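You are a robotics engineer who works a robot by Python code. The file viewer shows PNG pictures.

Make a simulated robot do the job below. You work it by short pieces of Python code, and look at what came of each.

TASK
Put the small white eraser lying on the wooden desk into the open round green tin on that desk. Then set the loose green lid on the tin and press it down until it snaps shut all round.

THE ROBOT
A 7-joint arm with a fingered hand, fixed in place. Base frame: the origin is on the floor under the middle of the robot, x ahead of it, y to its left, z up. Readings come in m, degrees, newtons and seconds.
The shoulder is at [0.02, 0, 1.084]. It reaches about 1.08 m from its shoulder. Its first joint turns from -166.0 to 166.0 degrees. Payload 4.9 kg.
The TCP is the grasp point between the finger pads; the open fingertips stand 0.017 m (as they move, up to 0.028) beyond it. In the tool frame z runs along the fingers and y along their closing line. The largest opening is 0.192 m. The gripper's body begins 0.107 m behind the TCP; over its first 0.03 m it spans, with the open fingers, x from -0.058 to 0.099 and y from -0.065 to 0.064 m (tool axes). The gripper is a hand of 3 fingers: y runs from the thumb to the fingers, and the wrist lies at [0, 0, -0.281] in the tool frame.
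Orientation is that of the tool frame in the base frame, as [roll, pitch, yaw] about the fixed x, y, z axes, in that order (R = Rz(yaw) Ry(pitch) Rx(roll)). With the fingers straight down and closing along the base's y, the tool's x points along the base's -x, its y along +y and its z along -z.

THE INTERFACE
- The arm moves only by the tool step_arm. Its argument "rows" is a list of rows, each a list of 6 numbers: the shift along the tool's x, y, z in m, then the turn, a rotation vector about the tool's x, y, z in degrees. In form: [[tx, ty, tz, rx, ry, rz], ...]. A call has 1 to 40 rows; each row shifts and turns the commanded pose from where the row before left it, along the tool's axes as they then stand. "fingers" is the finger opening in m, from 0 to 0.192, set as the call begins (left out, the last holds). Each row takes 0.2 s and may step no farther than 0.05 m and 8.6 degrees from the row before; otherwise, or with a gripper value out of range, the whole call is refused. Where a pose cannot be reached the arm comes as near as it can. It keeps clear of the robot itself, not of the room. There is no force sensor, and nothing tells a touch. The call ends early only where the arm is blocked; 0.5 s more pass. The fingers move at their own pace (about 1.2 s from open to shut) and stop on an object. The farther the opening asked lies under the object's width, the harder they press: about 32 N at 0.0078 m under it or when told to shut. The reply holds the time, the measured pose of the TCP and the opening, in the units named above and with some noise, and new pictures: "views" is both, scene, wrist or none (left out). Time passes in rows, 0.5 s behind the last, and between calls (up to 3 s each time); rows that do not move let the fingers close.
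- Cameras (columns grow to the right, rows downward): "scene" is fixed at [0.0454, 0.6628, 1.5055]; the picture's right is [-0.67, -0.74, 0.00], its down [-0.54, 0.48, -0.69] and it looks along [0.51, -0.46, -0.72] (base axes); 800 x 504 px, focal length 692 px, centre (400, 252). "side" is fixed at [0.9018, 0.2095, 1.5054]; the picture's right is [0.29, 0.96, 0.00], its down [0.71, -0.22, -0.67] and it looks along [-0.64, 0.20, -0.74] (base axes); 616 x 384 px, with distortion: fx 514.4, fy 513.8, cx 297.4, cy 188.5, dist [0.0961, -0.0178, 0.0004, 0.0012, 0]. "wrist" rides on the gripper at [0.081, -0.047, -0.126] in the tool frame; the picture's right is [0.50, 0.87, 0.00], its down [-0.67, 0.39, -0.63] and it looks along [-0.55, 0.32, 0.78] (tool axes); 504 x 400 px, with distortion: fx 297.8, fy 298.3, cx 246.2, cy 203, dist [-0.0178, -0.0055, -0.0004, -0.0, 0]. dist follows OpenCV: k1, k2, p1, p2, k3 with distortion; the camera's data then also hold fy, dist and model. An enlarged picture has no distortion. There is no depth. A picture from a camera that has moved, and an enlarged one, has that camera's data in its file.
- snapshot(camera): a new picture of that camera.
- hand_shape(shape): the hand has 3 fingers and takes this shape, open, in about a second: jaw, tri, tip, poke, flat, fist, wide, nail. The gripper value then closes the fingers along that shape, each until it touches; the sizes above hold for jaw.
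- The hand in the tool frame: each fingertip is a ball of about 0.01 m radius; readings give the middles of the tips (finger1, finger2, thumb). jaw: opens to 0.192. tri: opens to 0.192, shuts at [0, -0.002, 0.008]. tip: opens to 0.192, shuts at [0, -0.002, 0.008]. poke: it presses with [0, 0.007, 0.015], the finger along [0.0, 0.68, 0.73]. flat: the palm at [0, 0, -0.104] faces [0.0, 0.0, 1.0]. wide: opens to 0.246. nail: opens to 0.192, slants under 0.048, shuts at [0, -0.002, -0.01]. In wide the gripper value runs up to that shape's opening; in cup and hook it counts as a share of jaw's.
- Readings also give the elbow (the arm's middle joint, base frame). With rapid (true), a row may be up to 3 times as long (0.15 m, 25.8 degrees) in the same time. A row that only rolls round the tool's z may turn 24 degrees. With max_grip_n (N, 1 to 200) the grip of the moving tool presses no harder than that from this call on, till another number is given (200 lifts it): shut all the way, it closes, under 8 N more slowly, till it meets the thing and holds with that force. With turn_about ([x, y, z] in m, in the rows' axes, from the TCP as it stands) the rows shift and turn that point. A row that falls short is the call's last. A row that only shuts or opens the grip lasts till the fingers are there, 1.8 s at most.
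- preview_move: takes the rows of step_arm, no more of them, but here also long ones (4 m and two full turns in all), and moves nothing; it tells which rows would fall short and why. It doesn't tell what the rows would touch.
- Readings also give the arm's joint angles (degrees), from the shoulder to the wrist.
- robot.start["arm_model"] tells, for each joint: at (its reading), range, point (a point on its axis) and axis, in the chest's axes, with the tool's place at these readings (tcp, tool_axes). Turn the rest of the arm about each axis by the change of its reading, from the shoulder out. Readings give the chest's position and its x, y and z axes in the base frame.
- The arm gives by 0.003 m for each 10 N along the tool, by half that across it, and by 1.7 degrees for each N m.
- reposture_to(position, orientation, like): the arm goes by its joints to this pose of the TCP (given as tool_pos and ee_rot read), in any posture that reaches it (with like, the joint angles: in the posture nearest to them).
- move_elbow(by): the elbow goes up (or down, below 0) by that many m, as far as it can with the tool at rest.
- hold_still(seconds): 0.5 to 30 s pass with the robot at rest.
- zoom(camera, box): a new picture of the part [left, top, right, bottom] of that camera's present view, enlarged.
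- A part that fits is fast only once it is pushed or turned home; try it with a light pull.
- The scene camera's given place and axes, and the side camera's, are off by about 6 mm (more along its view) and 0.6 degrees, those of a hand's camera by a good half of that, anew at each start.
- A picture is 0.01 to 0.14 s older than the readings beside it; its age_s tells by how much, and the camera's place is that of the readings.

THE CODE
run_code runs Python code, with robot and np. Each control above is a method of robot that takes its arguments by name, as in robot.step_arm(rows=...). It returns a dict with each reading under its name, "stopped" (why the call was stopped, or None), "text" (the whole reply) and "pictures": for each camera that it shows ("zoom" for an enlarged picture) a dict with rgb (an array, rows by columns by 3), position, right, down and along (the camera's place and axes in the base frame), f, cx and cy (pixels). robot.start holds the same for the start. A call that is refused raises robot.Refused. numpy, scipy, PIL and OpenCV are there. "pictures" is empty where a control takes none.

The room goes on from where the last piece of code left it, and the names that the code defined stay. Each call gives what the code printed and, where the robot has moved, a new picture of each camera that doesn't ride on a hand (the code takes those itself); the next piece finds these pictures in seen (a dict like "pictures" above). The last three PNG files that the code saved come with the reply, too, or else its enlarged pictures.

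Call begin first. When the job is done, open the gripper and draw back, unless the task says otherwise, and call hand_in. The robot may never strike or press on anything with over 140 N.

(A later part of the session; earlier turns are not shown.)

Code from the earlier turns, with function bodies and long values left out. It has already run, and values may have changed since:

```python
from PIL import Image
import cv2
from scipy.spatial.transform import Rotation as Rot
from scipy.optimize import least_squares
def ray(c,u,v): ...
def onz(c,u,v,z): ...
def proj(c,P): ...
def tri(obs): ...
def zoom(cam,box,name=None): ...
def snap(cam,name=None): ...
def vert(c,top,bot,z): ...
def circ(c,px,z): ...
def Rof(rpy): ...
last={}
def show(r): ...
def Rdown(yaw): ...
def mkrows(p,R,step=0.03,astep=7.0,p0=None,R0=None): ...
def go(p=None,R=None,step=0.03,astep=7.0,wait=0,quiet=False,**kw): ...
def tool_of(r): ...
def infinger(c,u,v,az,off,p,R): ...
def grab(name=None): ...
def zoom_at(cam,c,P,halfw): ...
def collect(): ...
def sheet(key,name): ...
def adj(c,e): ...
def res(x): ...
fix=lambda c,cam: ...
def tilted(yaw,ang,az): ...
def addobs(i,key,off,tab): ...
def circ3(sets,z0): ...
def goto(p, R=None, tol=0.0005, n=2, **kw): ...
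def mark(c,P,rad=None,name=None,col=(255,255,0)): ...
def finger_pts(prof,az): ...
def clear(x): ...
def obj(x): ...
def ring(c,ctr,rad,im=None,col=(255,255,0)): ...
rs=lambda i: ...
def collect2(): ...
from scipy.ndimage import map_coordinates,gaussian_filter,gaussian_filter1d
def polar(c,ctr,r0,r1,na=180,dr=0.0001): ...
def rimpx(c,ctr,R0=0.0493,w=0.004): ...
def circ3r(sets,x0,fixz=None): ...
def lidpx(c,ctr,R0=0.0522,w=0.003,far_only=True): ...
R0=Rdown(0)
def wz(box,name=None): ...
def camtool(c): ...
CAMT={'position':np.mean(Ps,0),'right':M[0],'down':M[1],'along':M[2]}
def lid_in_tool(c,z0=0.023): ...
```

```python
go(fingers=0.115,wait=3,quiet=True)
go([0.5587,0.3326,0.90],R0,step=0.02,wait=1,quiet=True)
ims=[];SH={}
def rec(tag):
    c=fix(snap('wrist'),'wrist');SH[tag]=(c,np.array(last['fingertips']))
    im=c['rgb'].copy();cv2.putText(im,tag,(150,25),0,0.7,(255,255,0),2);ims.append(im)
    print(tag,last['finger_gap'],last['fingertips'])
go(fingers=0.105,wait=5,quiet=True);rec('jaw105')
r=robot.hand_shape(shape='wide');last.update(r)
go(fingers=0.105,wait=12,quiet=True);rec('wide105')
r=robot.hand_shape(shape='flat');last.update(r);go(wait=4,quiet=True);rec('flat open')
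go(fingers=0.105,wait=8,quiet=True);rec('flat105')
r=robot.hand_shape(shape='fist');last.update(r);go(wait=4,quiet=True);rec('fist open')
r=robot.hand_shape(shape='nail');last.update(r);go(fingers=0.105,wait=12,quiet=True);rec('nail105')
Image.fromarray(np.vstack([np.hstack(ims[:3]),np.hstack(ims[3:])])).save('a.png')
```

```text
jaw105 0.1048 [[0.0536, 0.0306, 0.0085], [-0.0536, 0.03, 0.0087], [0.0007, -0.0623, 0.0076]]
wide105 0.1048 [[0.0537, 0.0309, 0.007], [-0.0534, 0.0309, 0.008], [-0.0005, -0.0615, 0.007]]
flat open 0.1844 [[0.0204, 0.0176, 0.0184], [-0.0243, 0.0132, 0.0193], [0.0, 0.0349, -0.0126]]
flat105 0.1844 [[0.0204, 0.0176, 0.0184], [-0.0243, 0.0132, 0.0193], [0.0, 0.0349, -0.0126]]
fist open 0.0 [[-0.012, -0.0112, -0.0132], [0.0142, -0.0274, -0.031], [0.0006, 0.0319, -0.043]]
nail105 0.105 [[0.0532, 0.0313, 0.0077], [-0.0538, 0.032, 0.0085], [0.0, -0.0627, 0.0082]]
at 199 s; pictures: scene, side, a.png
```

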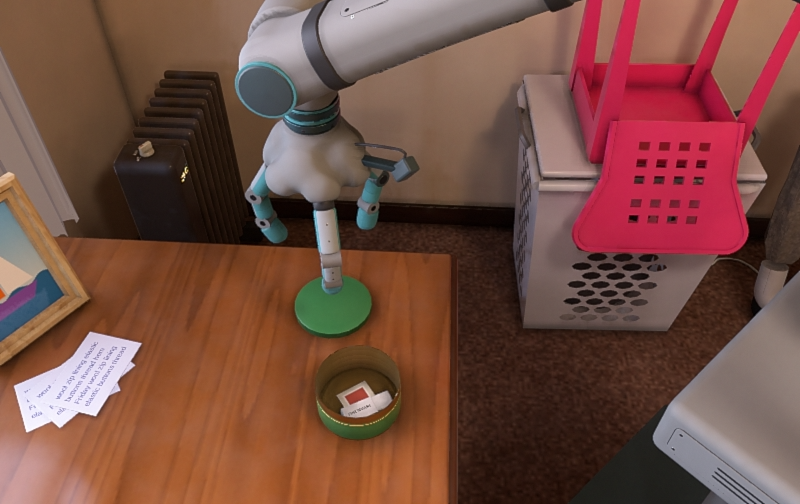

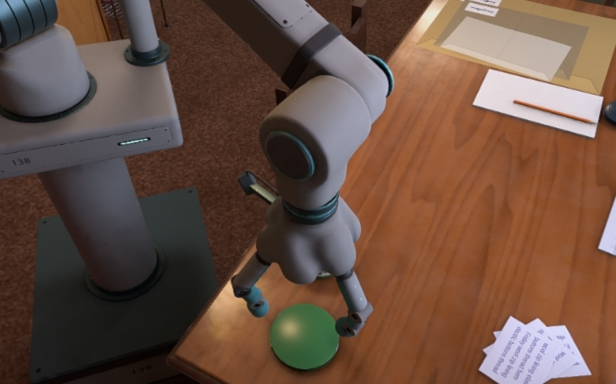

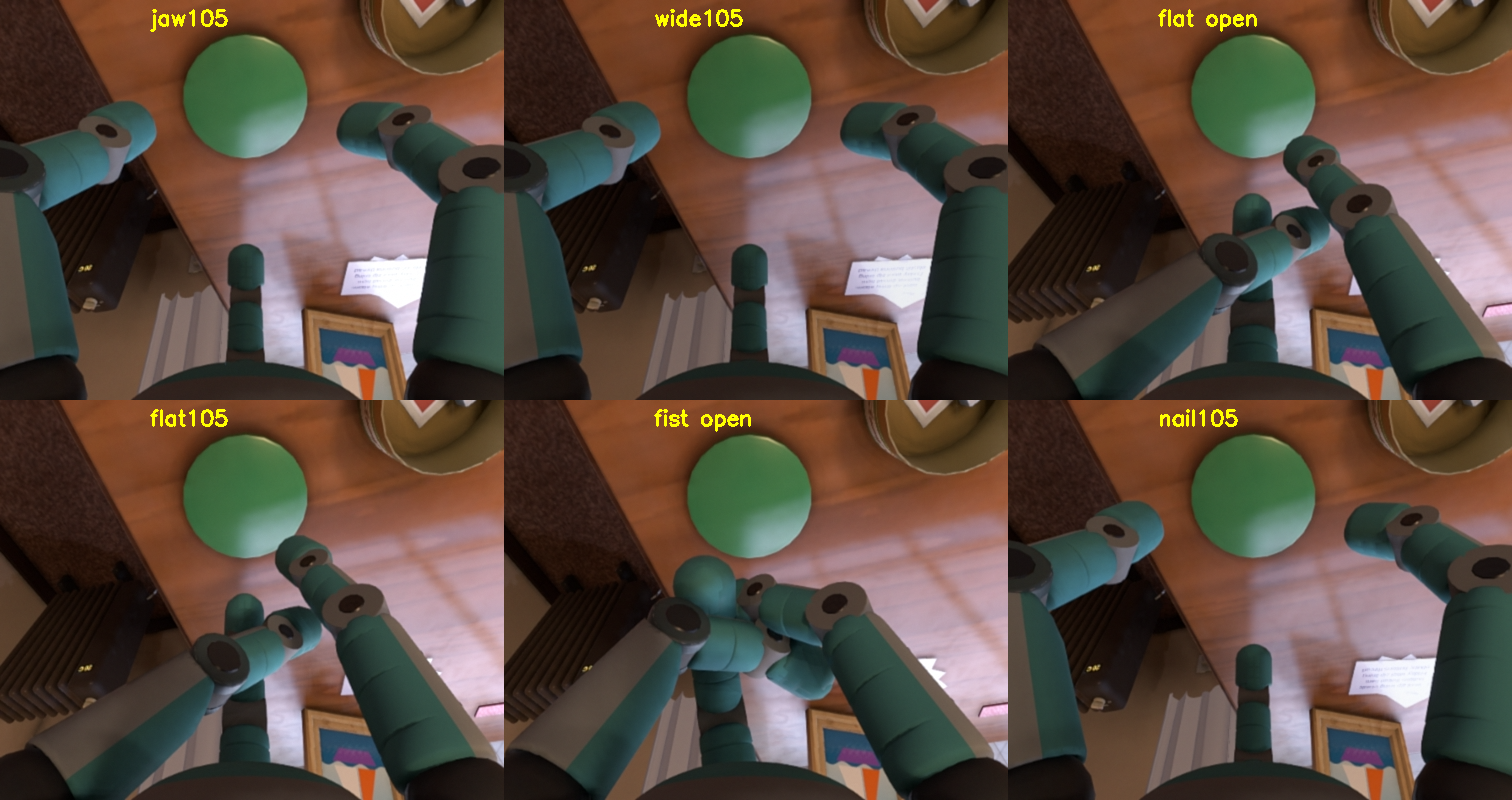

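```python
r=robot.hand_shape(shape='jaw');last.update(r)
go([0.5582,0.3298,0.815],R0,step=0.015,fingers=0.066,max_grip_n=8,wait=6)
print(lid_in_tool(wz([115,45,385,259]),0.036))
for z in (0.804,0.801,0.799,0.797,0.795):
    go([0.5582,0.3298,z],R0,step=0.002,wait=2,quiet=True)
    print(z,last['tool_pos'],last['ee_rot'],lid_in_tool(wz([115,45,385,259],'a'),z-0.779))
print(last['fingertips'])
s=fix(zoom('scene',[255,255,415,356],'b'),'scene')
go([0.5582,0.3298,0.805],R0,step=0.003,wait=1)
```

```text
t 202.6 pos [0.5573 0.3289 0.8149] rot [179.9, -0.1, 179.9] gap 0.0653 stop None
   tips [[0.036, 0.0209, 0.0075], [-0.0366, 0.0213, 0.0077], [-0.0005, -0.0424, 0.0078]] q [-37.6, 30.3, 24.6, 70.9, 0.2, 54.2, -52.3]
(array([-0.0004, -0.    ,  0.0362]), 0.0002, 128)
0.804 [0.5572, 0.3288, 0.8053] [179.9, -0.1, 179.9] (array([ 0.0011, -0.001 ,  0.0226]), 0.00041, 129)
0.801 [0.5567, 0.3273, 0.8009] [179.9, -0.1, 179.9] (array([ 0.0019, -0.0001,  0.0199]), 0.0003, 128)
0.799 [0.5562, 0.3287, 0.7999] [179.9, -0.1, 179.9] (array([ 0.0013, -0.0005,  0.0183]), 0.0004, 130)
0.797 [0.5564, 0.3289, 0.7998] [179.9, -0.1, 179.9] (array([ 0.0017, -0.0006,  0.0181]), 0.0004, 128)
0.795 [0.5583, 0.3285, 0.7994] [-180.0, -0.1, 179.8] (array([ 0.0024, -0.0009,  0.0179]), 0.00032, 129)
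[[0.0379, 0.0214, 0.0058], [-0.0359, 0.0209, 0.0073], [-0.0005, -0.0424, 0.0078]]
t 208.6 pos [0.5574 0.3275 0.8049] rot [179.9, -0.1, 179.9] gap 0.065 stop None
   tips [[0.0368, 0.0226, 0.0082], [-0.0368, 0.0216, 0.0083], [-0.0005, -0.0424, 0.0078]] q [-37.5, 32.4, 21.4, 73.6, 0.2, 52.6, -52.5]
at 209 s; pictures: scene, side, a.png, b.png
```

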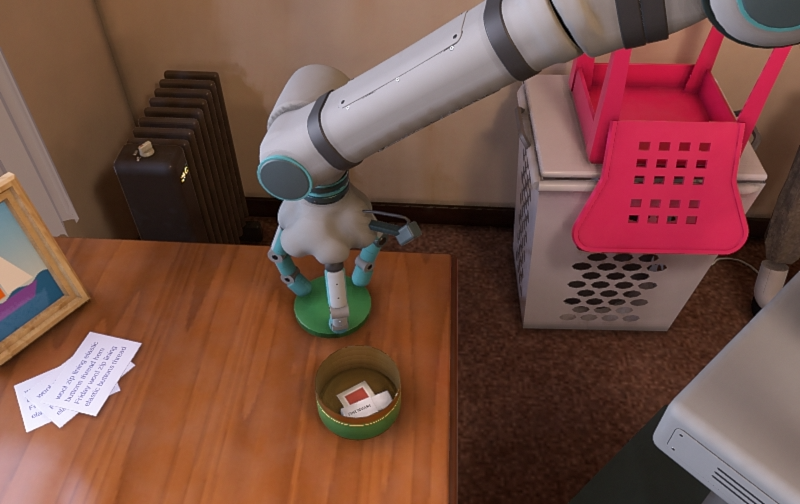

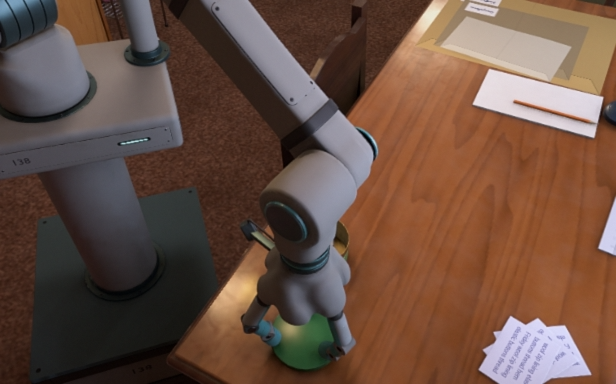

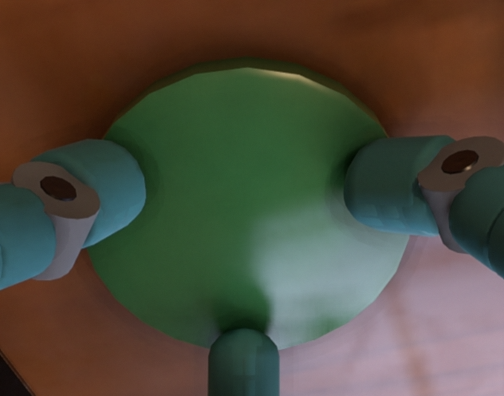

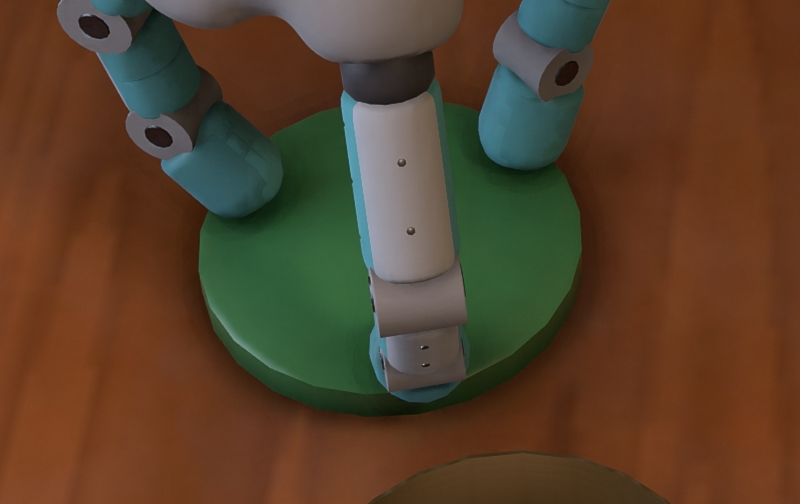

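```python
LX=[0.5582,0.3305]
def rr_(): 
    t=np.array(last['fingertips']);return np.hypot(t[:,0],t[:,1]).mean().round(4),t[:,2].mean().round(4)
for z in (0.794,0.792,0.7905,0.789,0.787):
    go(fingers=0.110,wait=3,quiet=True)
    go([*LX,z],R0,step=0.003,wait=1,quiet=True)
    go(fingers=0.07,max_grip_n=4,wait=14,quiet=True)
    print(z,last['tool_pos'],last['ee_rot'],last['finger_gap'],rr_(),lid_in_tool(wz([115,55,385,269],'a'),z-0.779))
s=fix(zoom('scene',[275,265,335,303],'b'),'scene');d=fix(zoom('side',[235,315,300,356],'c'),'side')
```

```text
0.794 [0.5587, 0.3302, 0.7968] [179.7, 0.0, 179.8] 0.0826 (np.float64(0.0498), np.float64(0.0069)) (array([ 0.003 , -0.0019,  0.0156]), 0.00035, 136)
0.792 [0.5591, 0.329, 0.7931] [179.8, -0.1, 179.9] 0.0945 (np.float64(0.0577), np.float64(0.0075)) (array([0.0004, 0.0002, 0.0133]), 0.00021, 142)
0.7905 [0.5583, 0.3291, 0.7911] [179.9, -0.2, 179.8] 0.096 (np.float64(0.0574), np.float64(0.0076)) (array([0.0002, 0.0007, 0.012 ]), 0.00021, 146)
0.789 [0.5577, 0.3285, 0.79] [179.9, -0.1, 179.8] 0.0984 (np.float64(0.0596), np.float64(0.0083)) (array([-0.0007,  0.0009,  0.0101]), 0.0002, 152)
0.787 [0.5583, 0.3318, 0.7889] [179.6, 0.0, 179.8] 0.0989 (np.float64(0.0595), np.float64(0.0066)) (array([-0.0006,  0.0023,  0.0093]), 0.0002, 147)
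at 238 s; pictures: scene, side, a.png, b.png, c.png
```

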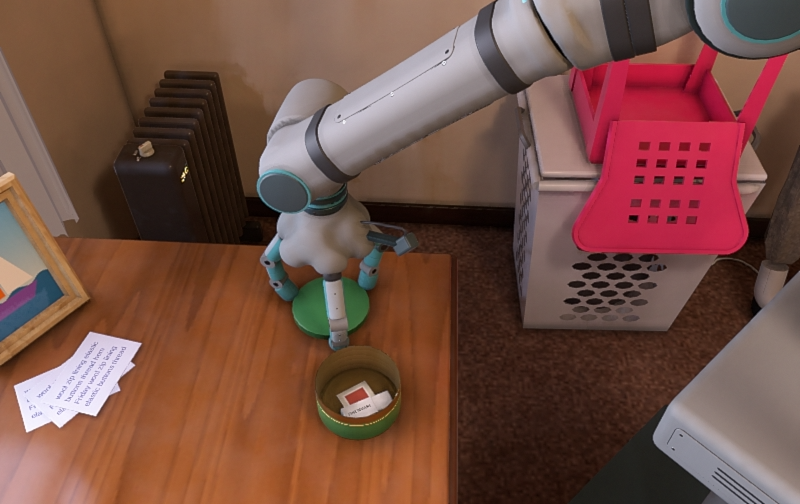

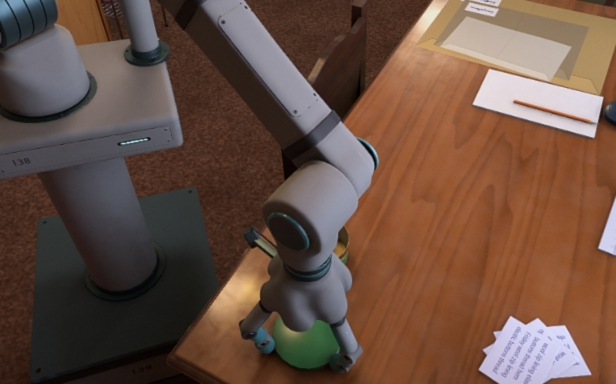

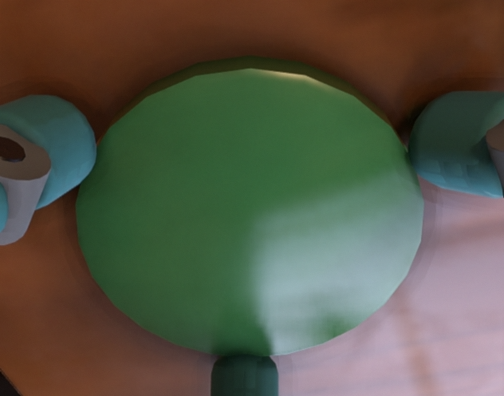

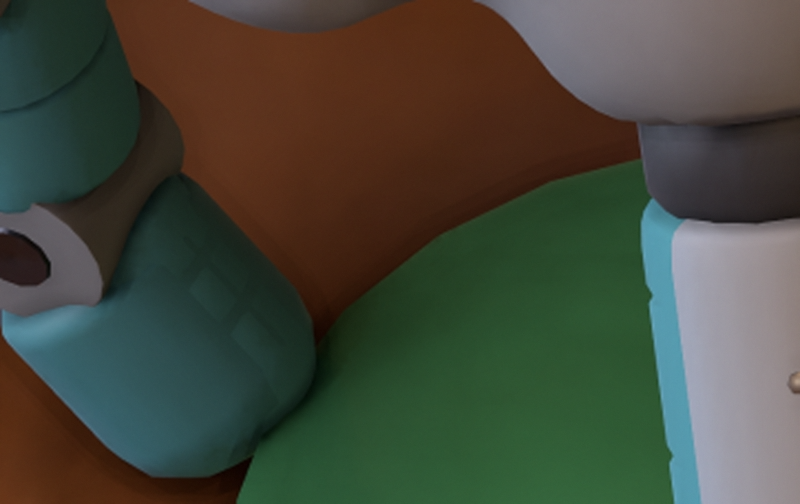

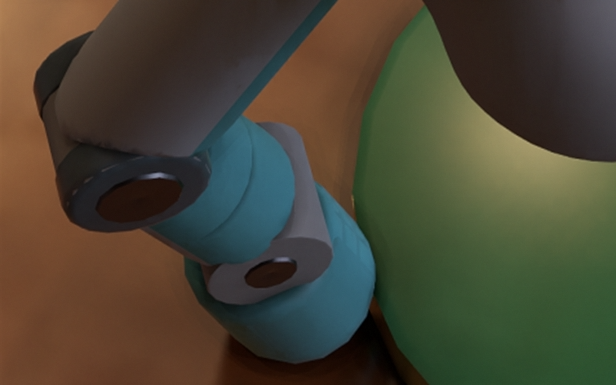

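```python
for z in (0.789,0.791,0.793,0.796):
    go([*LX,z],R0,step=0.001,wait=1,quiet=True)
    L=lid_in_tool(wz([115,55,385,269],'a'),0.01)
    print(z,last['tool_pos'],last['ee_rot'],last['finger_gap'],rr_(),L)
    if L[0][2]>0.0135: break
s=fix(zoom('scene',[255,255,415,356],'b'),'scene')
```

```text
0.789 [0.5569, 0.3297, 0.7893] [179.9, -0.1, 179.7] 0.0988 (np.float64(0.0593), np.float64(0.0068)) (array([-0.0003,  0.0023,  0.0095]), 0.00021, 146)
0.791 [0.5569, 0.3304, 0.7918] [179.9, -0.1, 179.7] 0.0972 (np.float64(0.0583), np.float64(0.0074)) (array([-0.0001,  0.0017,  0.0115]), 0.00021, 150)
0.793 [0.5582, 0.329, 0.7929] [179.9, -0.1, 179.8] 0.0928 (np.float64(0.056), np.float64(0.0071)) (array([0.0029, 0.0002, 0.0122]), 0.00039, 140)
0.796 [0.5577, 0.3298, 0.7973] [179.9, 0.0, 179.8] 0.0859 (np.float64(0.0511), np.float64(0.007)) (array([ 0.0031, -0.0006,  0.0155]), 0.00033, 137)
at 242 s; pictures: scene, side, a.png, b.png
```

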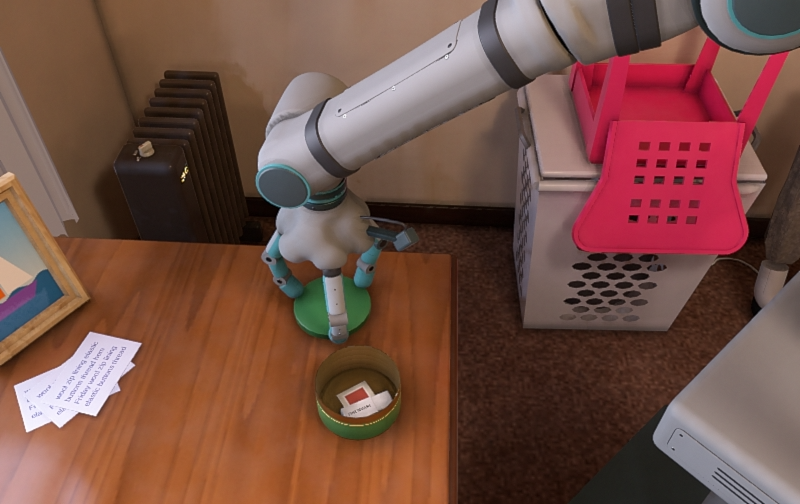

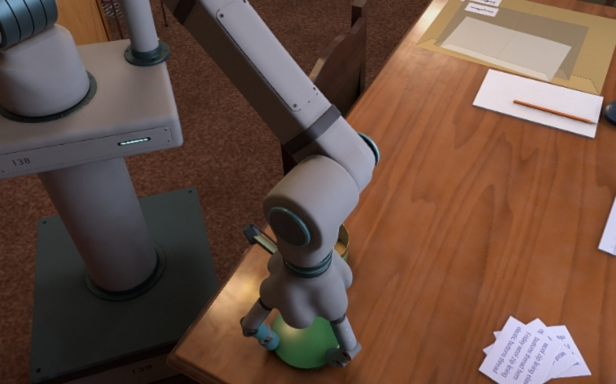

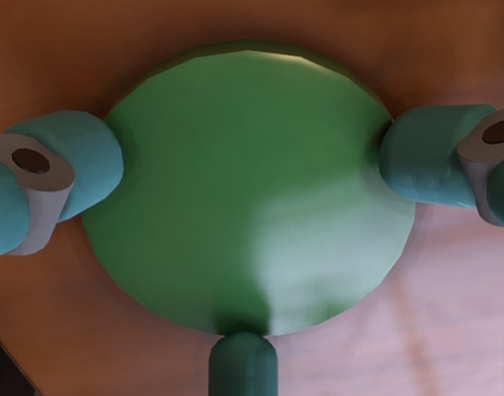

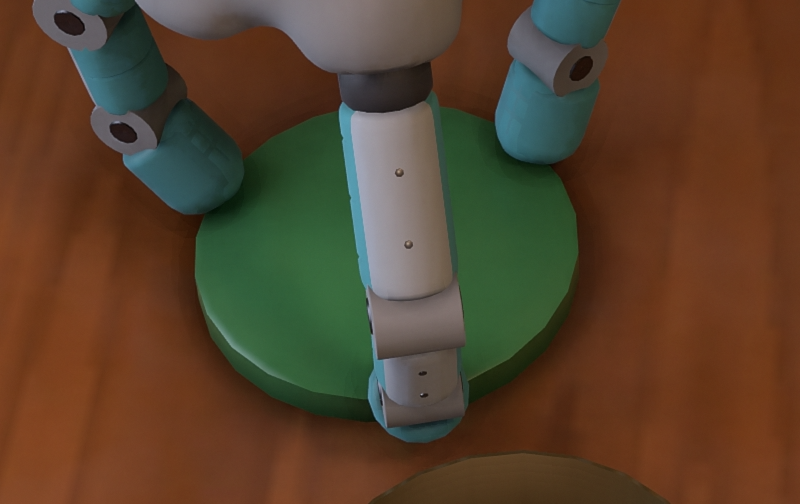

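```python
go(fingers=0.125,wait=4,quiet=True)
go([0.558,0.33,0.86],R0,step=0.015,wait=1,quiet=True)
sc=fix(robot.start['pictures']['scene'],'scene');sd=fix(robot.start['pictures']['side'],'side')
for uv in [(452,254),(300,247),(100,239),(452,400),(452,500)]: print(onz(sc,*uv,0.769))
for uv in [(172,355),(215,383),(260,235),(400,45)]: print(onz(sd,*uv,0.769))
go([0.555,0.33,0.87],Rdown(48),step=0.015,wait=3)
W5=fix(snap('wrist','a'),'wrist')
S5=fix(zoom('scene',[340,225,480,313],'b'),'scene');D5=fix(zoom('side',[150,315,260,384],'c'),'side')
```

```text
[0.5244 0.1344 0.769 ]
[0.6843 0.2934 0.769 ]
[0.8968 0.5082 0.769 ]
[0.3479 0.3086 0.769 ]
[0.2578 0.3975 0.769 ]
[0.5261 0.1321 0.769 ]
[0.5858 0.1851 0.769 ]
[0.3493 0.3102 0.769 ]
[-0.1391  0.8038  0.769 ]
t 247.4 pos [0.553  0.3286 0.87  ] rot [179.8, 0.0, -132.1] gap 0.1262 stop None
   tips [[0.0629, 0.0364, 0.0076], [-0.063, 0.0358, 0.0088], [-0.0003, -0.0726, 0.0081]] q [-37.8, 27.6, 19.5, 74.3, 0.2, 58.6, -100.2]
at 247 s; pictures: scene, side, a.png, b.png, c.png
```

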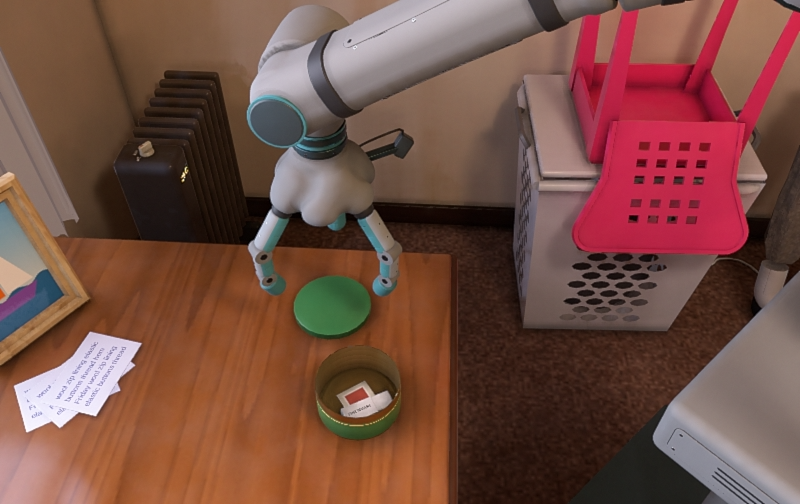

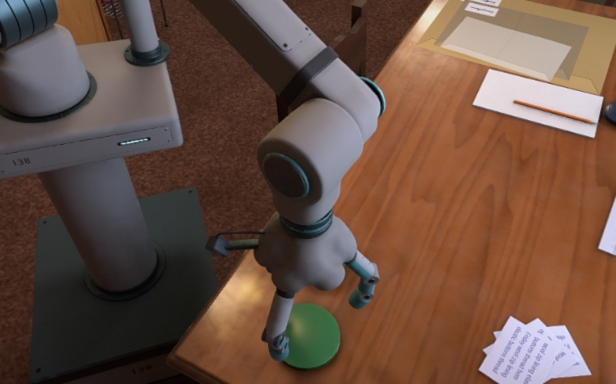

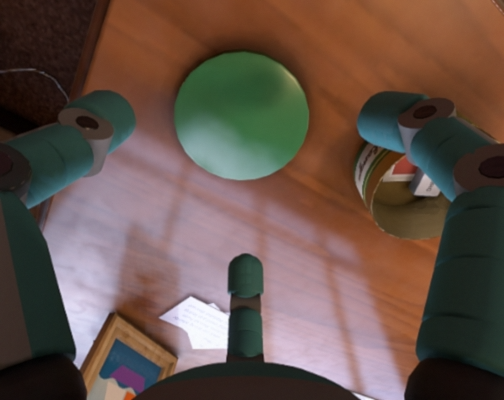

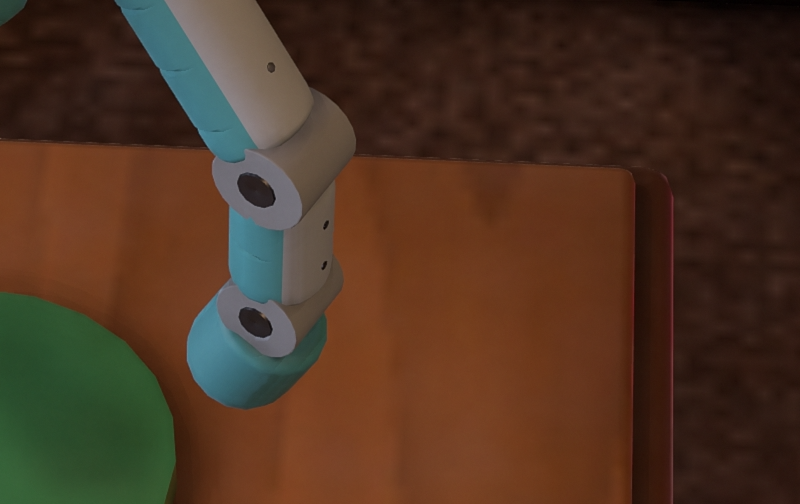

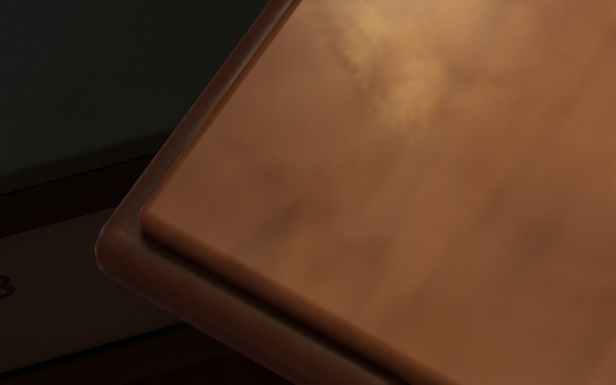

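```python
print('upper corner',tri([(S5,631,171),(D5,144,212)]))
print('lower corner',tri([(S5,666,179),(D5,100,247)]))
nu=np.array([np.cos(np.radians(-44.9)),np.sin(np.radians(-44.9)),0]);tu=np.array([-nu[1],nu[0],0])
for uv in [(0,139),(400,157),(620,167)]: P=onz(S5,*uv,0.769);print('S top',P,P@nu)
for uv in [(160,222),(300,308),(425,380)]: P=onz(D5,*uv,0.769);print('D top',P,P@nu)
for uv in [(160,243),(300,330),(385,380)]:
    print('D step',[round(onz(D5,*uv,z)@nu,4) for z in (0.76,0.755,0.75)])
for uv in [(120,283),(275,380)]:
    print('D outer',[round(onz(D5,*uv,z)@nu,4) for z in (0.76,0.75,0.74)])
cz=wz([150,30,340,181]);ctr=np.array([0.558,0.331,0.7792])
for it in range(2):
    x,e,n=circ3r([(cz,lidpx(cz,ctr))],[*ctr,0.0522],fixz=0.7792);ctr=np.array([x[0],x[1],0.7792])
print(x,e,n,ctr@nu,ctr@tu);LID=ctr
W6=wz([10,0,140,103],'a')
for uv in [(108,0),(81,90)]: P=onz(W5,*uv,0.769);print('W top',P,P@nu)
```

```text
upper corner (array([0.5247, 0.1374, 0.769 ]), [0.0001, 0.0001])
lower corner (array([0.5247, 0.1236, 0.7564]), [0.0, 0.0])
S top [0.6413 0.2518 0.769 ] 0.2765252855237383
S top [0.5678 0.1785 0.769 ] 0.2761897307831797
S top [0.5276 0.1385 0.769 ] 0.2759705960120633
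D top [0.5288 0.1411 0.769 ] 0.27493337418235175
D top [0.5628 0.1725 0.769 ] 0.2768526200287019
D top [0.5908 0.1997 0.769 ] 0.2774669264481878
D step [np.float64(0.2771), np.float64(0.2756), np.float64(0.2742)]
D step [np.float64(0.2791), np.float64(0.2777), np.float64(0.2763)]
D step [np.float64(0.2797), np.float64(0.2783), np.float64(0.2769)]
D outer [np.float64(0.291), np.float64(0.2883), np.float64(0.2856)]
D outer [np.float64(0.2931), np.float64(0.2904), np.float64(0.2877)]
[0.5563 0.3304 0.7791 0.0522] 0.00015 121 0.16077418988781075 0.6266991862525598
W top [0.6226 0.2334 0.769 ] 0.276251246730692
W top [0.6706 0.2817 0.769 ] 0.2761350419335977
at 247 s; pictures: a.png
```

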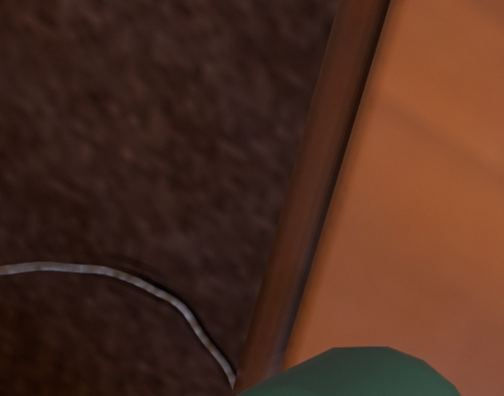

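```python
RL,HL=0.0522,0.0103
def lidR(x): return Rot.from_rotvec([x[3],x[4],0])
def sil_pts(c,x,na=120):
    a=np.linspace(0,2*np.pi,na,endpoint=False);Rm=lidR(x)
    n=Rm.apply(np.stack([np.cos(a),np.sin(a),0*a],1));up=Rm.apply([0,0,1])
    top=x[:3]+RL*n
    near=np.einsum('ij,ij->i',n,c['position']-top)>0
    return a,near
def sil3(x,a,near):
    Rm=lidR(x);return x[:3]+Rm.apply(np.stack([RL*np.cos(a),RL*np.sin(a),-HL*near],1))
def lidfit(cams,x0,its=(0.006,0.003,0.0015),draw=None,fixtilt=False):
    x=np.array(x0,float)
    for w_ in its:
        data=[]
        for c in cams:
            im=c['rgb'].astype(float);H,W=im.shape[:2]
            a,near=sil_pts(c,x);P=sil3(x,a,near);uv=proj(c,P);t=proj(c,sil3(x,a+0.01,near))-uv
            nn=np.stack([t[:,1],-t[:,0]],1);nn/=np.linalg.norm(nn,axis=1)[:,None]
            nn*=np.sign(np.einsum('ij,ij->i',nn,uv-uv.mean(0)))[:,None]
            sc=c['f']/((x[:3]-c['position'])@c['along']);L=int(w_*sc)+6
            ss=np.arange(-L,L+.1,0.5);Q=uv[:,None,:]+ss[None,:,None]*nn[:,None,:]
            I=np.stack([map_coordinates(im[:,:,k],[Q[:,:,1],Q[:,:,0]],order=1,mode='nearest') for k in range(3)],2)
            g=(I[:,:,1]-I[:,:,0])/(I[:,:,1]+I[:,:,0]+4);gb=(I[:,:,1]-I[:,:,2])/(I[:,:,1]+I[:,:,2]+4)
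            D=-gaussian_filter1d(g,2,axis=1,order=1);D[:,:10]=0;D[:,-10:]=0;j=D.argmax(1);i=np.arange(len(a))
            q=Q[i,j];ok=(g[i,np.clip(j-9,0,None)]>0.03)&(g[i,np.clip(j+9,0,len(ss)-1)]<-0.04)&(q[:,0]>2)&(q[:,0]<W-3)&(q[:,1]>2)&(q[:,1]<H-3)&(gb[i,np.clip(j-9,0,None)]>0.045)
            data.append((c,a[ok],near[ok],q[ok],nn[ok],sc))
        def f(y):
            if fixtilt: y=np.concatenate([y[:3],x[3:]])
            return np.concatenate([np.einsum('ij,ij->i',proj(c,sil3(y,a,ne))-q,nn)/sc for c,a,ne,q,nn,sc in data if len(a)])
        s=least_squares(f,x[:3] if fixtilt else x,x_scale=([.001]*3+[.02]*2)[:3 if fixtilt else 5],loss='cauchy',f_scale=0.0003);x=np.concatenate([s.x,x[len(s.x):]])
    if draw:
        ims=[]
        for c,a,ne,q,nn,sc in data:
            im=c['rgb'].copy();a2,ne2=sil_pts(c,x,72)
            for u,v in proj(c,sil3(x,a2,ne2)): cv2.circle(im,(int(round(u)),int(round(v))),1,(255,255,0),-1)
            ims.append(cv2.resize(im,(int(im.shape[1]*450/im.shape[0]),450)))
        Image.fromarray(np.hstack(ims)).save(draw+'.png')
    return x,round(float(np.median(np.abs(s.fun))),5),[len(d[1]) for d in data]
def fz(cam,P,half=0.08):
    c=fix(robot.start['pictures'][cam],cam);u,v=proj(c,P)[0];H,W=c['rgb'].shape[:2]
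    hh=c['f']*half*0.85/((np.array(P)-c['position'])@c['along']);hw=hh*W/H
    u=np.clip(u,hw,W-hw);v=np.clip(v,hh,H-hh)
    return fix(zoom(cam,[u-hw,v-hh,u+hw,v+hh]),cam)
def inT(x,cw):
    # lid pose in the tool frame, by the wrist picture's own camera pose
    Mw=np.stack([cw['right'],cw['down'],cw['along']],1);Mt=np.stack([CAMT['right'],CAMT['down'],CAMT['along']],1)
    A=Mt@Mw.T
    return A@(x[:3]-cw['position'])+CAMT['position'],A@lidR(x).apply([0,0,-1])
def look(x0,draw='a',cams=('wrist','scene','side'),**kw):
    cs=[wz([100,45,400,283]) if k=='wrist' else fz(k,x0[:3]) for k in cams]
    x,e,n=lidfit(cs,x0,draw=draw,**kw);up=lidR(x).apply([0,0,1])
    print('lid',x[:3],'u %.4f t %.4f'%(x[:3]@nu,x[:3]@tu),'tilt(thumb up) %.1f side %.1f'%(np.degrees(np.arcsin(-up@nu)),np.degrees(np.arcsin(up@tu))),e,n,'in tool',*inT(x,cs[0]))
    return x
RE=Rdown(45.1)
go([LID[0],LID[1],0.81],RE,step=0.012,fingers=0.122,wait=1,quiet=True)
go([LID[0],LID[1],0.7905],RE,step=0.003,wait=1)
go(fingers=0.104,wait=5)
xl=look([*LID,0,0])
```

```text
t 250.8 pos [0.5552 0.3291 0.7893] rot [179.8, -0.1, -134.9] gap 0.1223 stop None
   tips [[0.0611, 0.0353, 0.0078], [-0.0601, 0.0346, 0.0083], [-0.0001, -0.0715, 0.0078]] q [-37.7, 33.5, 22.3, 72.9, 0.3, 51.4, -97.6]
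t 252.8 pos [0.5553 0.3292 0.7897] rot [179.9, 0.0, -134.9] gap 0.1038 stop None
   tips [[0.0532, 0.031, 0.0082], [-0.0537, 0.0299, 0.0077], [-0.0004, -0.0621, 0.008]] q [-37.7, 33.4, 22.3, 72.9, 0.3, 51.4, -97.6]
lid [0.5554 0.3277 0.7805] u 0.1622 t 0.6241 tilt(thumb up) -0.9 side -0.1 0.00015 [42, 84, 49] in tool [ 0.0014 -0.0015  0.0104] [-0.0004  0.0114  0.9999]
at 253 s; pictures: scene, side
```

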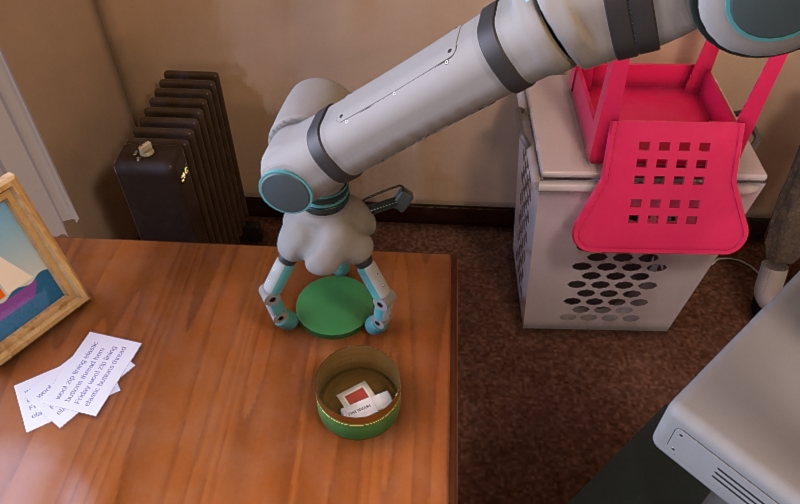

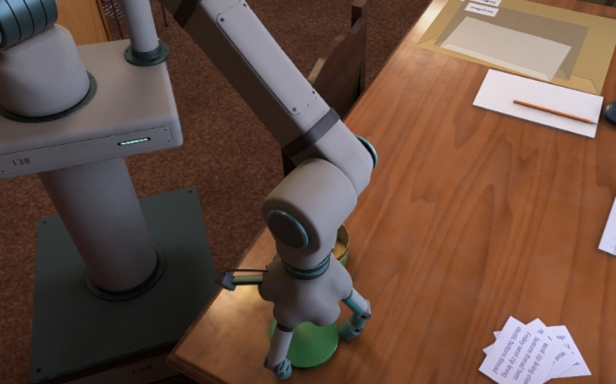

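```python
def drawfit(cs,x,name):
    ims=[]
    for c in cs:
        im=c['rgb'].copy();a2,ne2=sil_pts(c,x,72)
        for u,v in proj(c,sil3(x,a2,ne2)): cv2.circle(im,(int(round(u)),int(round(v))),1,(255,255,0),-1)
        ims.append(im)
    for im,k in zip(ims,'abc'): Image.fromarray(im).save(name+k+'.png')
def look(x0,draw='L',cams=('wrist','scene','side'),**kw):
    cs=[wz([100,45,400,283]) if k=='wrist' else fz(k,x0[:3]) for k in cams]
    x,e,n=lidfit(cs,x0,**kw);up=lidR(x).apply([0,0,1])
    if draw: drawfit(cs,x,draw)
    print('lid',x[:3],'u %.4f t %.4f'%(x[:3]@nu,x[:3]@tu),'tilt(thumb up) %.1f side %.1f'%(np.degrees(np.arcsin(-up@nu)),np.degrees(np.arcsin(-up@tu))),e,n,'in tool',*inT(x,cs[0]))
    return x
def UT(u,t,z): return nu*u+tu*t+np.array([0,0,z])
T0=0.6255
go(UT(0.205,T0,0.791),RE,step=0.004,wait=1)
xl=look([*UT(0.203,T0,0.7795),0,0],draw=None)
go(UT(0.247,T0,0.791),RE,step=0.003,wait=2)
xl=look([*UT(0.244,T0,0.7795),0,0])
```

```text
t 255.9 pos [0.5871 0.2977 0.7895] rot [179.8, 0.0, -134.9] gap 0.104 stop None
   tips [[0.0538, 0.0302, 0.0068], [-0.0547, 0.0305, 0.0076], [-0.0004, -0.0621, 0.008]] q [-33.7, 35.6, 21.5, 70.3, 0.3, 52.6, -101.6]
lid [0.5852 0.2987 0.7798] u 0.2037 t 0.6246 tilt(thumb up) -0.7 side 0.1 0.00021 [45, 104, 21] in tool [0.0012 0.0026 0.0101] [-0.0011  0.0084  1.    ]
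t 259.2 pos [0.6166 0.2684 0.7914] rot [179.8, 0.0, -134.9] gap 0.1041 stop None
   tips [[0.0537, 0.0314, 0.0081], [-0.0547, 0.0305, 0.0076], [-0.0004, -0.0621, 0.008]] q [-30.1, 38.1, 20.4, 67.4, 0.3, 54.2, -105.2]
lid [0.615  0.2691 0.7805] u 0.2456 t 0.6247 tilt(thumb up) -0.6 side 0.1 0.00026 [63, 102, 6] in tool [-0.0006  0.0018  0.0092] [-0.0017  0.0064  1.    ]
at 259 s; pictures: scene, side, La.png, Lb.png, Lc.png
```

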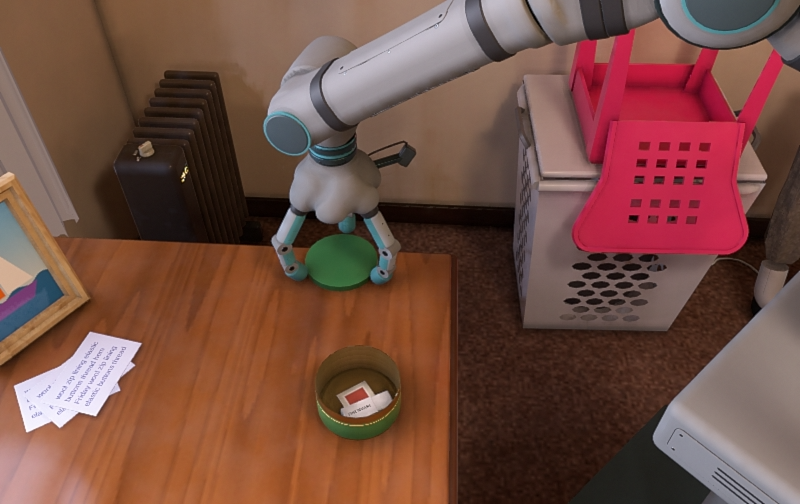

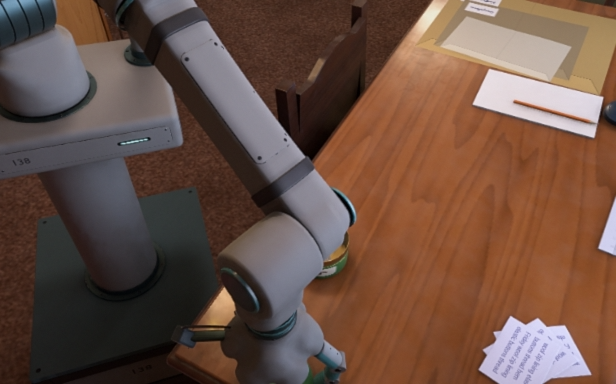

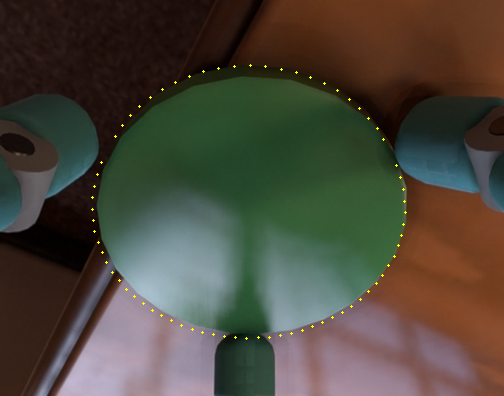

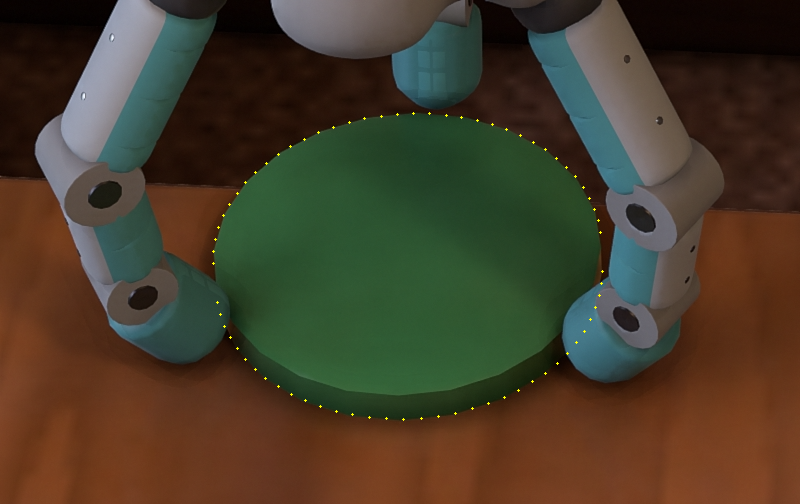

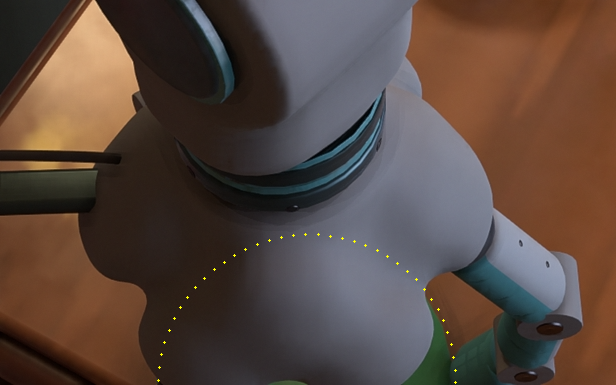

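```python
def handpose(b,uf,zf,t=T0):
    R=Rot.from_rotvec(-tu*np.radians(b))*RE
    return UT(uf,t,zf)-R.apply([0,0.030,0.008]),R
def tipsw():
    p,R=tool_of(last);T=p+R.apply(np.array(last['fingertips']))
    return np.array([[q@nu,q@tu,q[2]-0.7692] for q in T])
go(fingers=0.116,wait=4,quiet=True)
UF=0.2156
go(*handpose(-4,UF,0.7825),astep=1.5,step=0.003,quiet=True)
go(*handpose(-8.8,UF,0.7822),astep=1.5,step=0.003,wait=2)
print(tipsw())
go(*handpose(-8.8,UF,0.7805),astep=1.5,step=0.003,wait=2)
print(tipsw())
xl=look(xl,cams=('wrist','scene'))
```

```text
t 262.8 pos [0.6155 0.2691 0.7851] rot [170.9, 0.0, -134.9] gap 0.1163 stop None
   tips [[0.0579, 0.0341, 0.0077], [-0.0594, 0.0337, 0.0086], [-0.0003, -0.0685, 0.008]] q [-26.5, 42.4, 18.4, 62.6, 9.9, 59.8, -113.8]
[[ 0.2111  0.5672  0.0137]
 [ 0.2114  0.6845  0.0127]
 [ 0.3124  0.6254 -0.0028]]
t 263.9 pos [0.6162 0.2672 0.7845] rot [170.8, 0.1, -134.9] gap 0.1166 stop None
   tips [[0.059, 0.0338, 0.0073], [-0.0594, 0.0353, 0.0077], [-0.0003, -0.0685, 0.008]] q [-26.4, 42.5, 18.4, 62.4, 10.0, 59.9, -114.1]
[[ 0.2133  0.5652  0.0134]
 [ 0.2118  0.6836  0.0134]
 [ 0.3142  0.6246 -0.0035]]
lid [0.6147 0.2693 0.7808] u 0.2453 t 0.6247 tilt(thumb up) -0.7 side 0.1 0.00027 [67, 97] in tool [-0.0027  0.0015  0.0032] [ 0.0002 -0.1466  0.9892]
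at 264 s; pictures: scene, side, La.png, Lb.png
```

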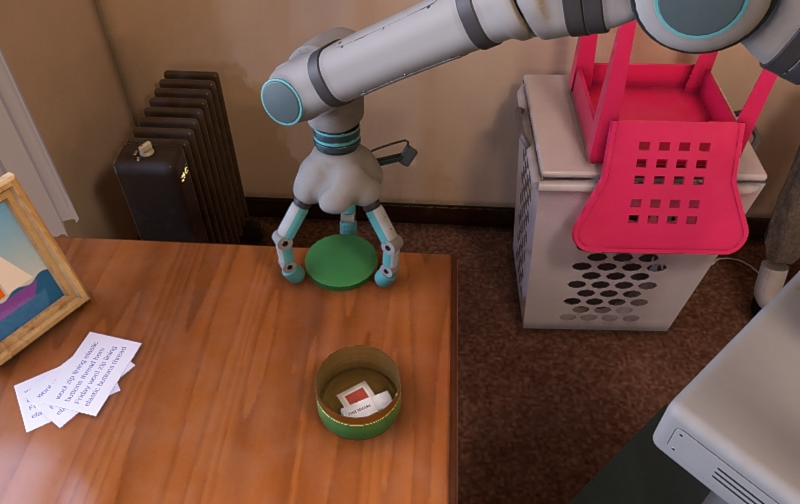

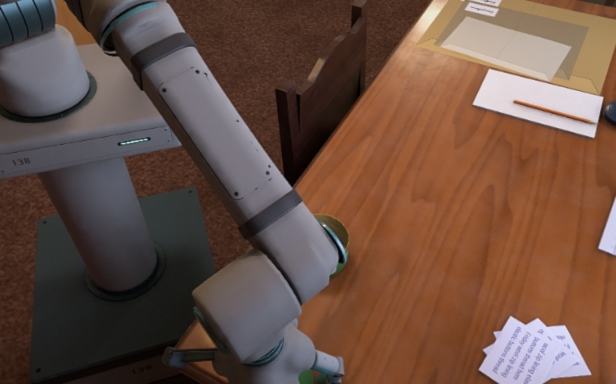

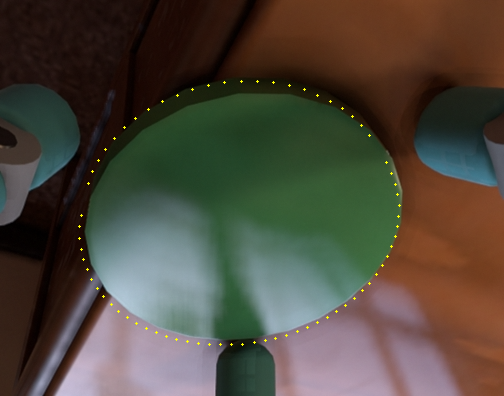

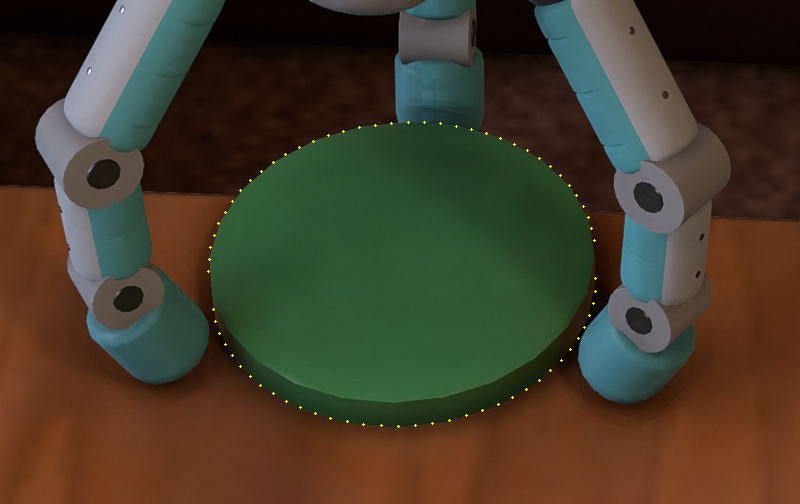

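```python
go(*handpose(-8.1,UF,0.7815),astep=1.5,step=0.003,wait=1,quiet=True)
go(fingers=0.095,max_grip_n=5,wait=12)
print(tipsw())
xl=look(xl,cams=('wrist','scene'),draw=None)
for b in (-6,-4):
    go(*handpose(b,UF,0.7815),astep=0.7,step=0.003,wait=2)
    print(tipsw())
    xl=look(xl,cams=('wrist','scene'))
```

```text
t 267.9 pos [0.6149 0.2678 0.7849] rot [171.8, 0.0, -134.8] gap 0.0998 stop None
   tips [[0.0508, 0.0309, 0.0072], [-0.0524, 0.0306, 0.0071], [0.0006, -0.0593, 0.008]] q [-26.8, 42.0, 18.6, 62.9, 9.1, 59.4, -113.2]
[[ 0.215   0.5729  0.013 ]
 [ 0.2151  0.6761  0.013 ]
 [ 0.3041  0.6232 -0.0007]]
lid [0.6147 0.2681 0.7809] u 0.2462 t 0.6238 tilt(thumb up) -0.6 side 0.2 0.00026 [57, 90] in tool [-0.0008 -0.      0.0041] [-0.0016 -0.1342  0.991 ]
t 269.0 pos [0.6156 0.2675 0.7864] rot [173.7, -0.1, -134.8] gap 0.0994 stop None
   tips [[0.0508, 0.0309, 0.0072], [-0.0524, 0.0306, 0.0071], [0.0006, -0.0593, 0.008]] q [-27.6, 41.0, 19.0, 64.0, 7.1, 58.1, -111.4]
[[0.2158 0.5732 0.0135]
 [0.2159 0.6764 0.0134]
 [0.3053 0.6235 0.0027]]
lid [0.6143 0.2683 0.7824] u 0.2457 t 0.6237 tilt(thumb up) 0.7 side -0.0 0.00018 [53, 91] in tool [ 0.0004 -0.0001  0.0044] [-0.0021 -0.1241  0.9922]
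t 270.1 pos [0.6159 0.2686 0.7876] rot [175.5, -0.1, -135.0] gap 0.0994 stop None
   tips [[0.0508, 0.0309, 0.0072], [-0.0524, 0.0306, 0.0071], [0.0006, -0.0593, 0.008]] q [-28.4, 40.1, 19.5, 65.1, 5.0, 56.8, -109.4]
[[0.2152 0.5743 0.0137]
 [0.2157 0.6775 0.0136]
 [0.3052 0.6243 0.0058]]
lid [0.6152 0.268  0.7829] u 0.2465 t 0.6241 tilt(thumb up) 2.1 side 0.4 0.00015 [53, 91] in tool [0.0011 0.0002 0.005 ] [-0.0084 -0.1146  0.9933]
at 270 s; pictures: scene, side, La.png, Lb.png
```

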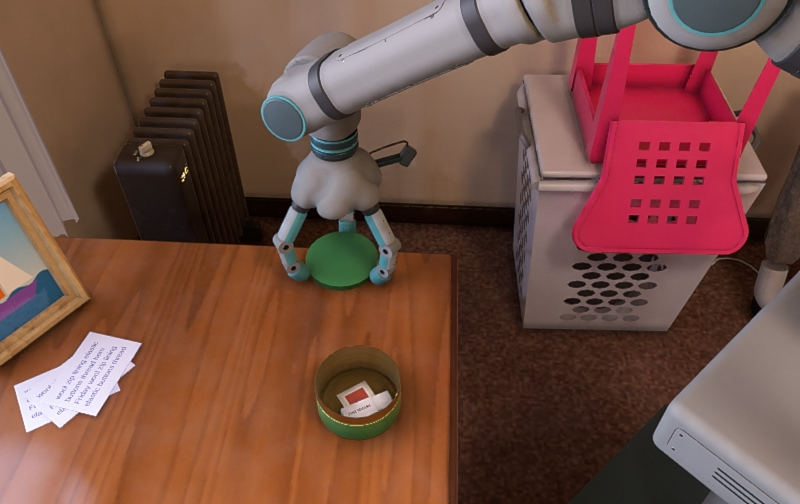

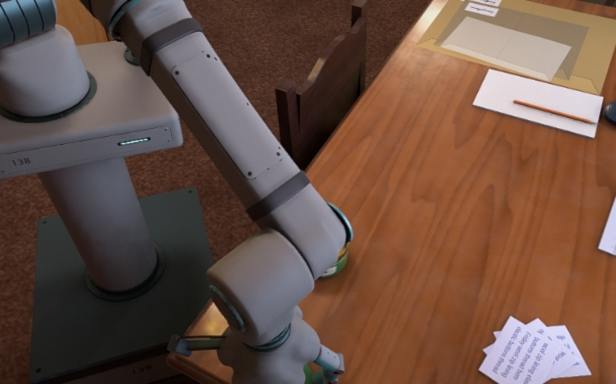

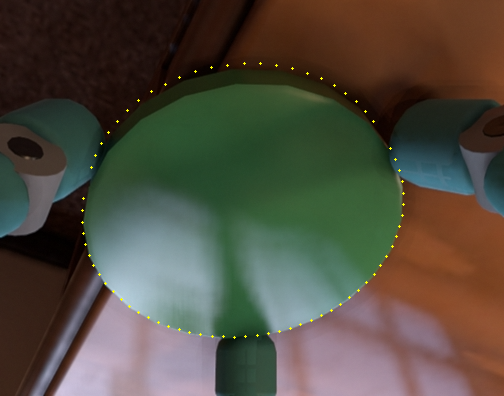

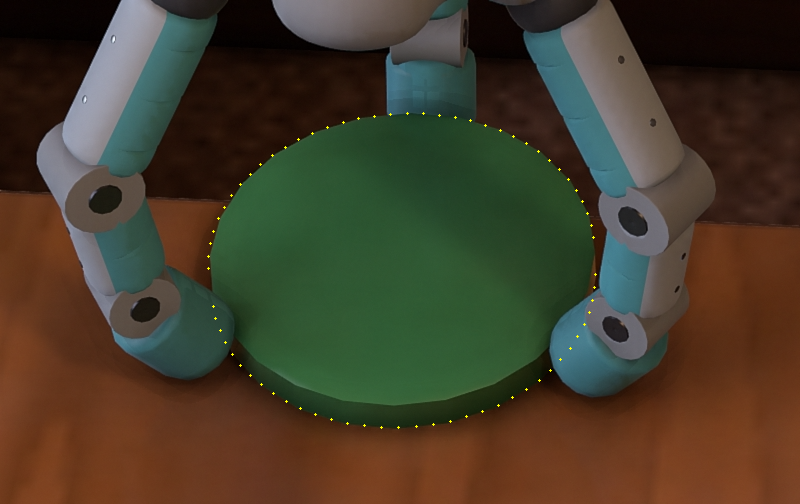

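```python
def rel(x):
    p,R=tool_of(last);T=p+R.apply(np.array(last['fingertips']));Q=lidR(x).inv().apply(T-x[:3])
    print('   tips vs lid: r',np.hypot(Q[:,0],Q[:,1]),'height over lid bottom',Q[:,2]+HL)
def pred(x,db):
    x=x.copy();x[3:]+=(-tu*np.radians(db*0.8))[:2];x[2]+=0.052*np.radians(db*0.8);return x
for b in (-1,2,5,8):
    go(*handpose(b,UF,0.7812),astep=0.7,step=0.003,wait=2,quiet=True)
    print(b,last['ee_rot'],last['finger_gap'],tipsw()[:,2])
    xl=look(pred(xl,3),cams=('wrist','scene'));rel(xl)
```

```text
-1 [178.8, 0.0, -135.0] 0.0995 [0.0147 0.0154 0.0121]
lid [0.6146 0.2684 0.7853] u 0.2459 t 0.6239 tilt(thumb up) 5.0 side 0.4 0.00015 [52, 92] in tool [ 0.0008 -0.0001  0.0048] [-0.0053 -0.1082  0.9941]
   tips vs lid: r [0.0591 0.0601 0.0585] height over lid bottom [0.0119 0.0119 0.0011]
2 [-178.3, 0.1, -134.7] 0.0993 [0.0134 0.0124 0.0159]
lid [0.6152 0.2678 0.7822] u 0.2468 t 0.6240 tilt(thumb up) 1.2 side 0.1 0.00025 [57, 95] in tool [-0.0002 -0.0004  0.0072] [0.0022 0.0084 0.9999]
   tips vs lid: r [0.0603 0.0603 0.0587] height over lid bottom [0.0114 0.0102 0.0119]
5 [-175.4, 0.1, -135.1] 0.0962 [0.0143 0.0129 0.0199]
lid [0.6158 0.2674 0.7812] u 0.2475 t 0.6241 tilt(thumb up) -0.6 side 0.3 0.00018 [58, 86] in tool [-0.0008 -0.002   0.0103] [-0.0011  0.0914  0.9958]
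   tips vs lid: r [0.058  0.0606 0.0539] height over lid bottom [0.0125 0.0107 0.0187]
8 [-172.2, -0.2, -135.0] 0.0959 [0.013  0.0127 0.0258]
lid [0.617  0.2662 0.7811] u 0.2492 t 0.6241 tilt(thumb up) -0.7 side -0.1 0.00015 [51, 71] in tool [ 0.0016 -0.0032  0.0131] [0.0011 0.1468 0.9891]
   tips vs lid: r [0.0593 0.0631 0.0528] height over lid bottom [0.0109 0.0108 0.0248]
at 277 s; pictures: scene, side, La.png, Lb.png
```

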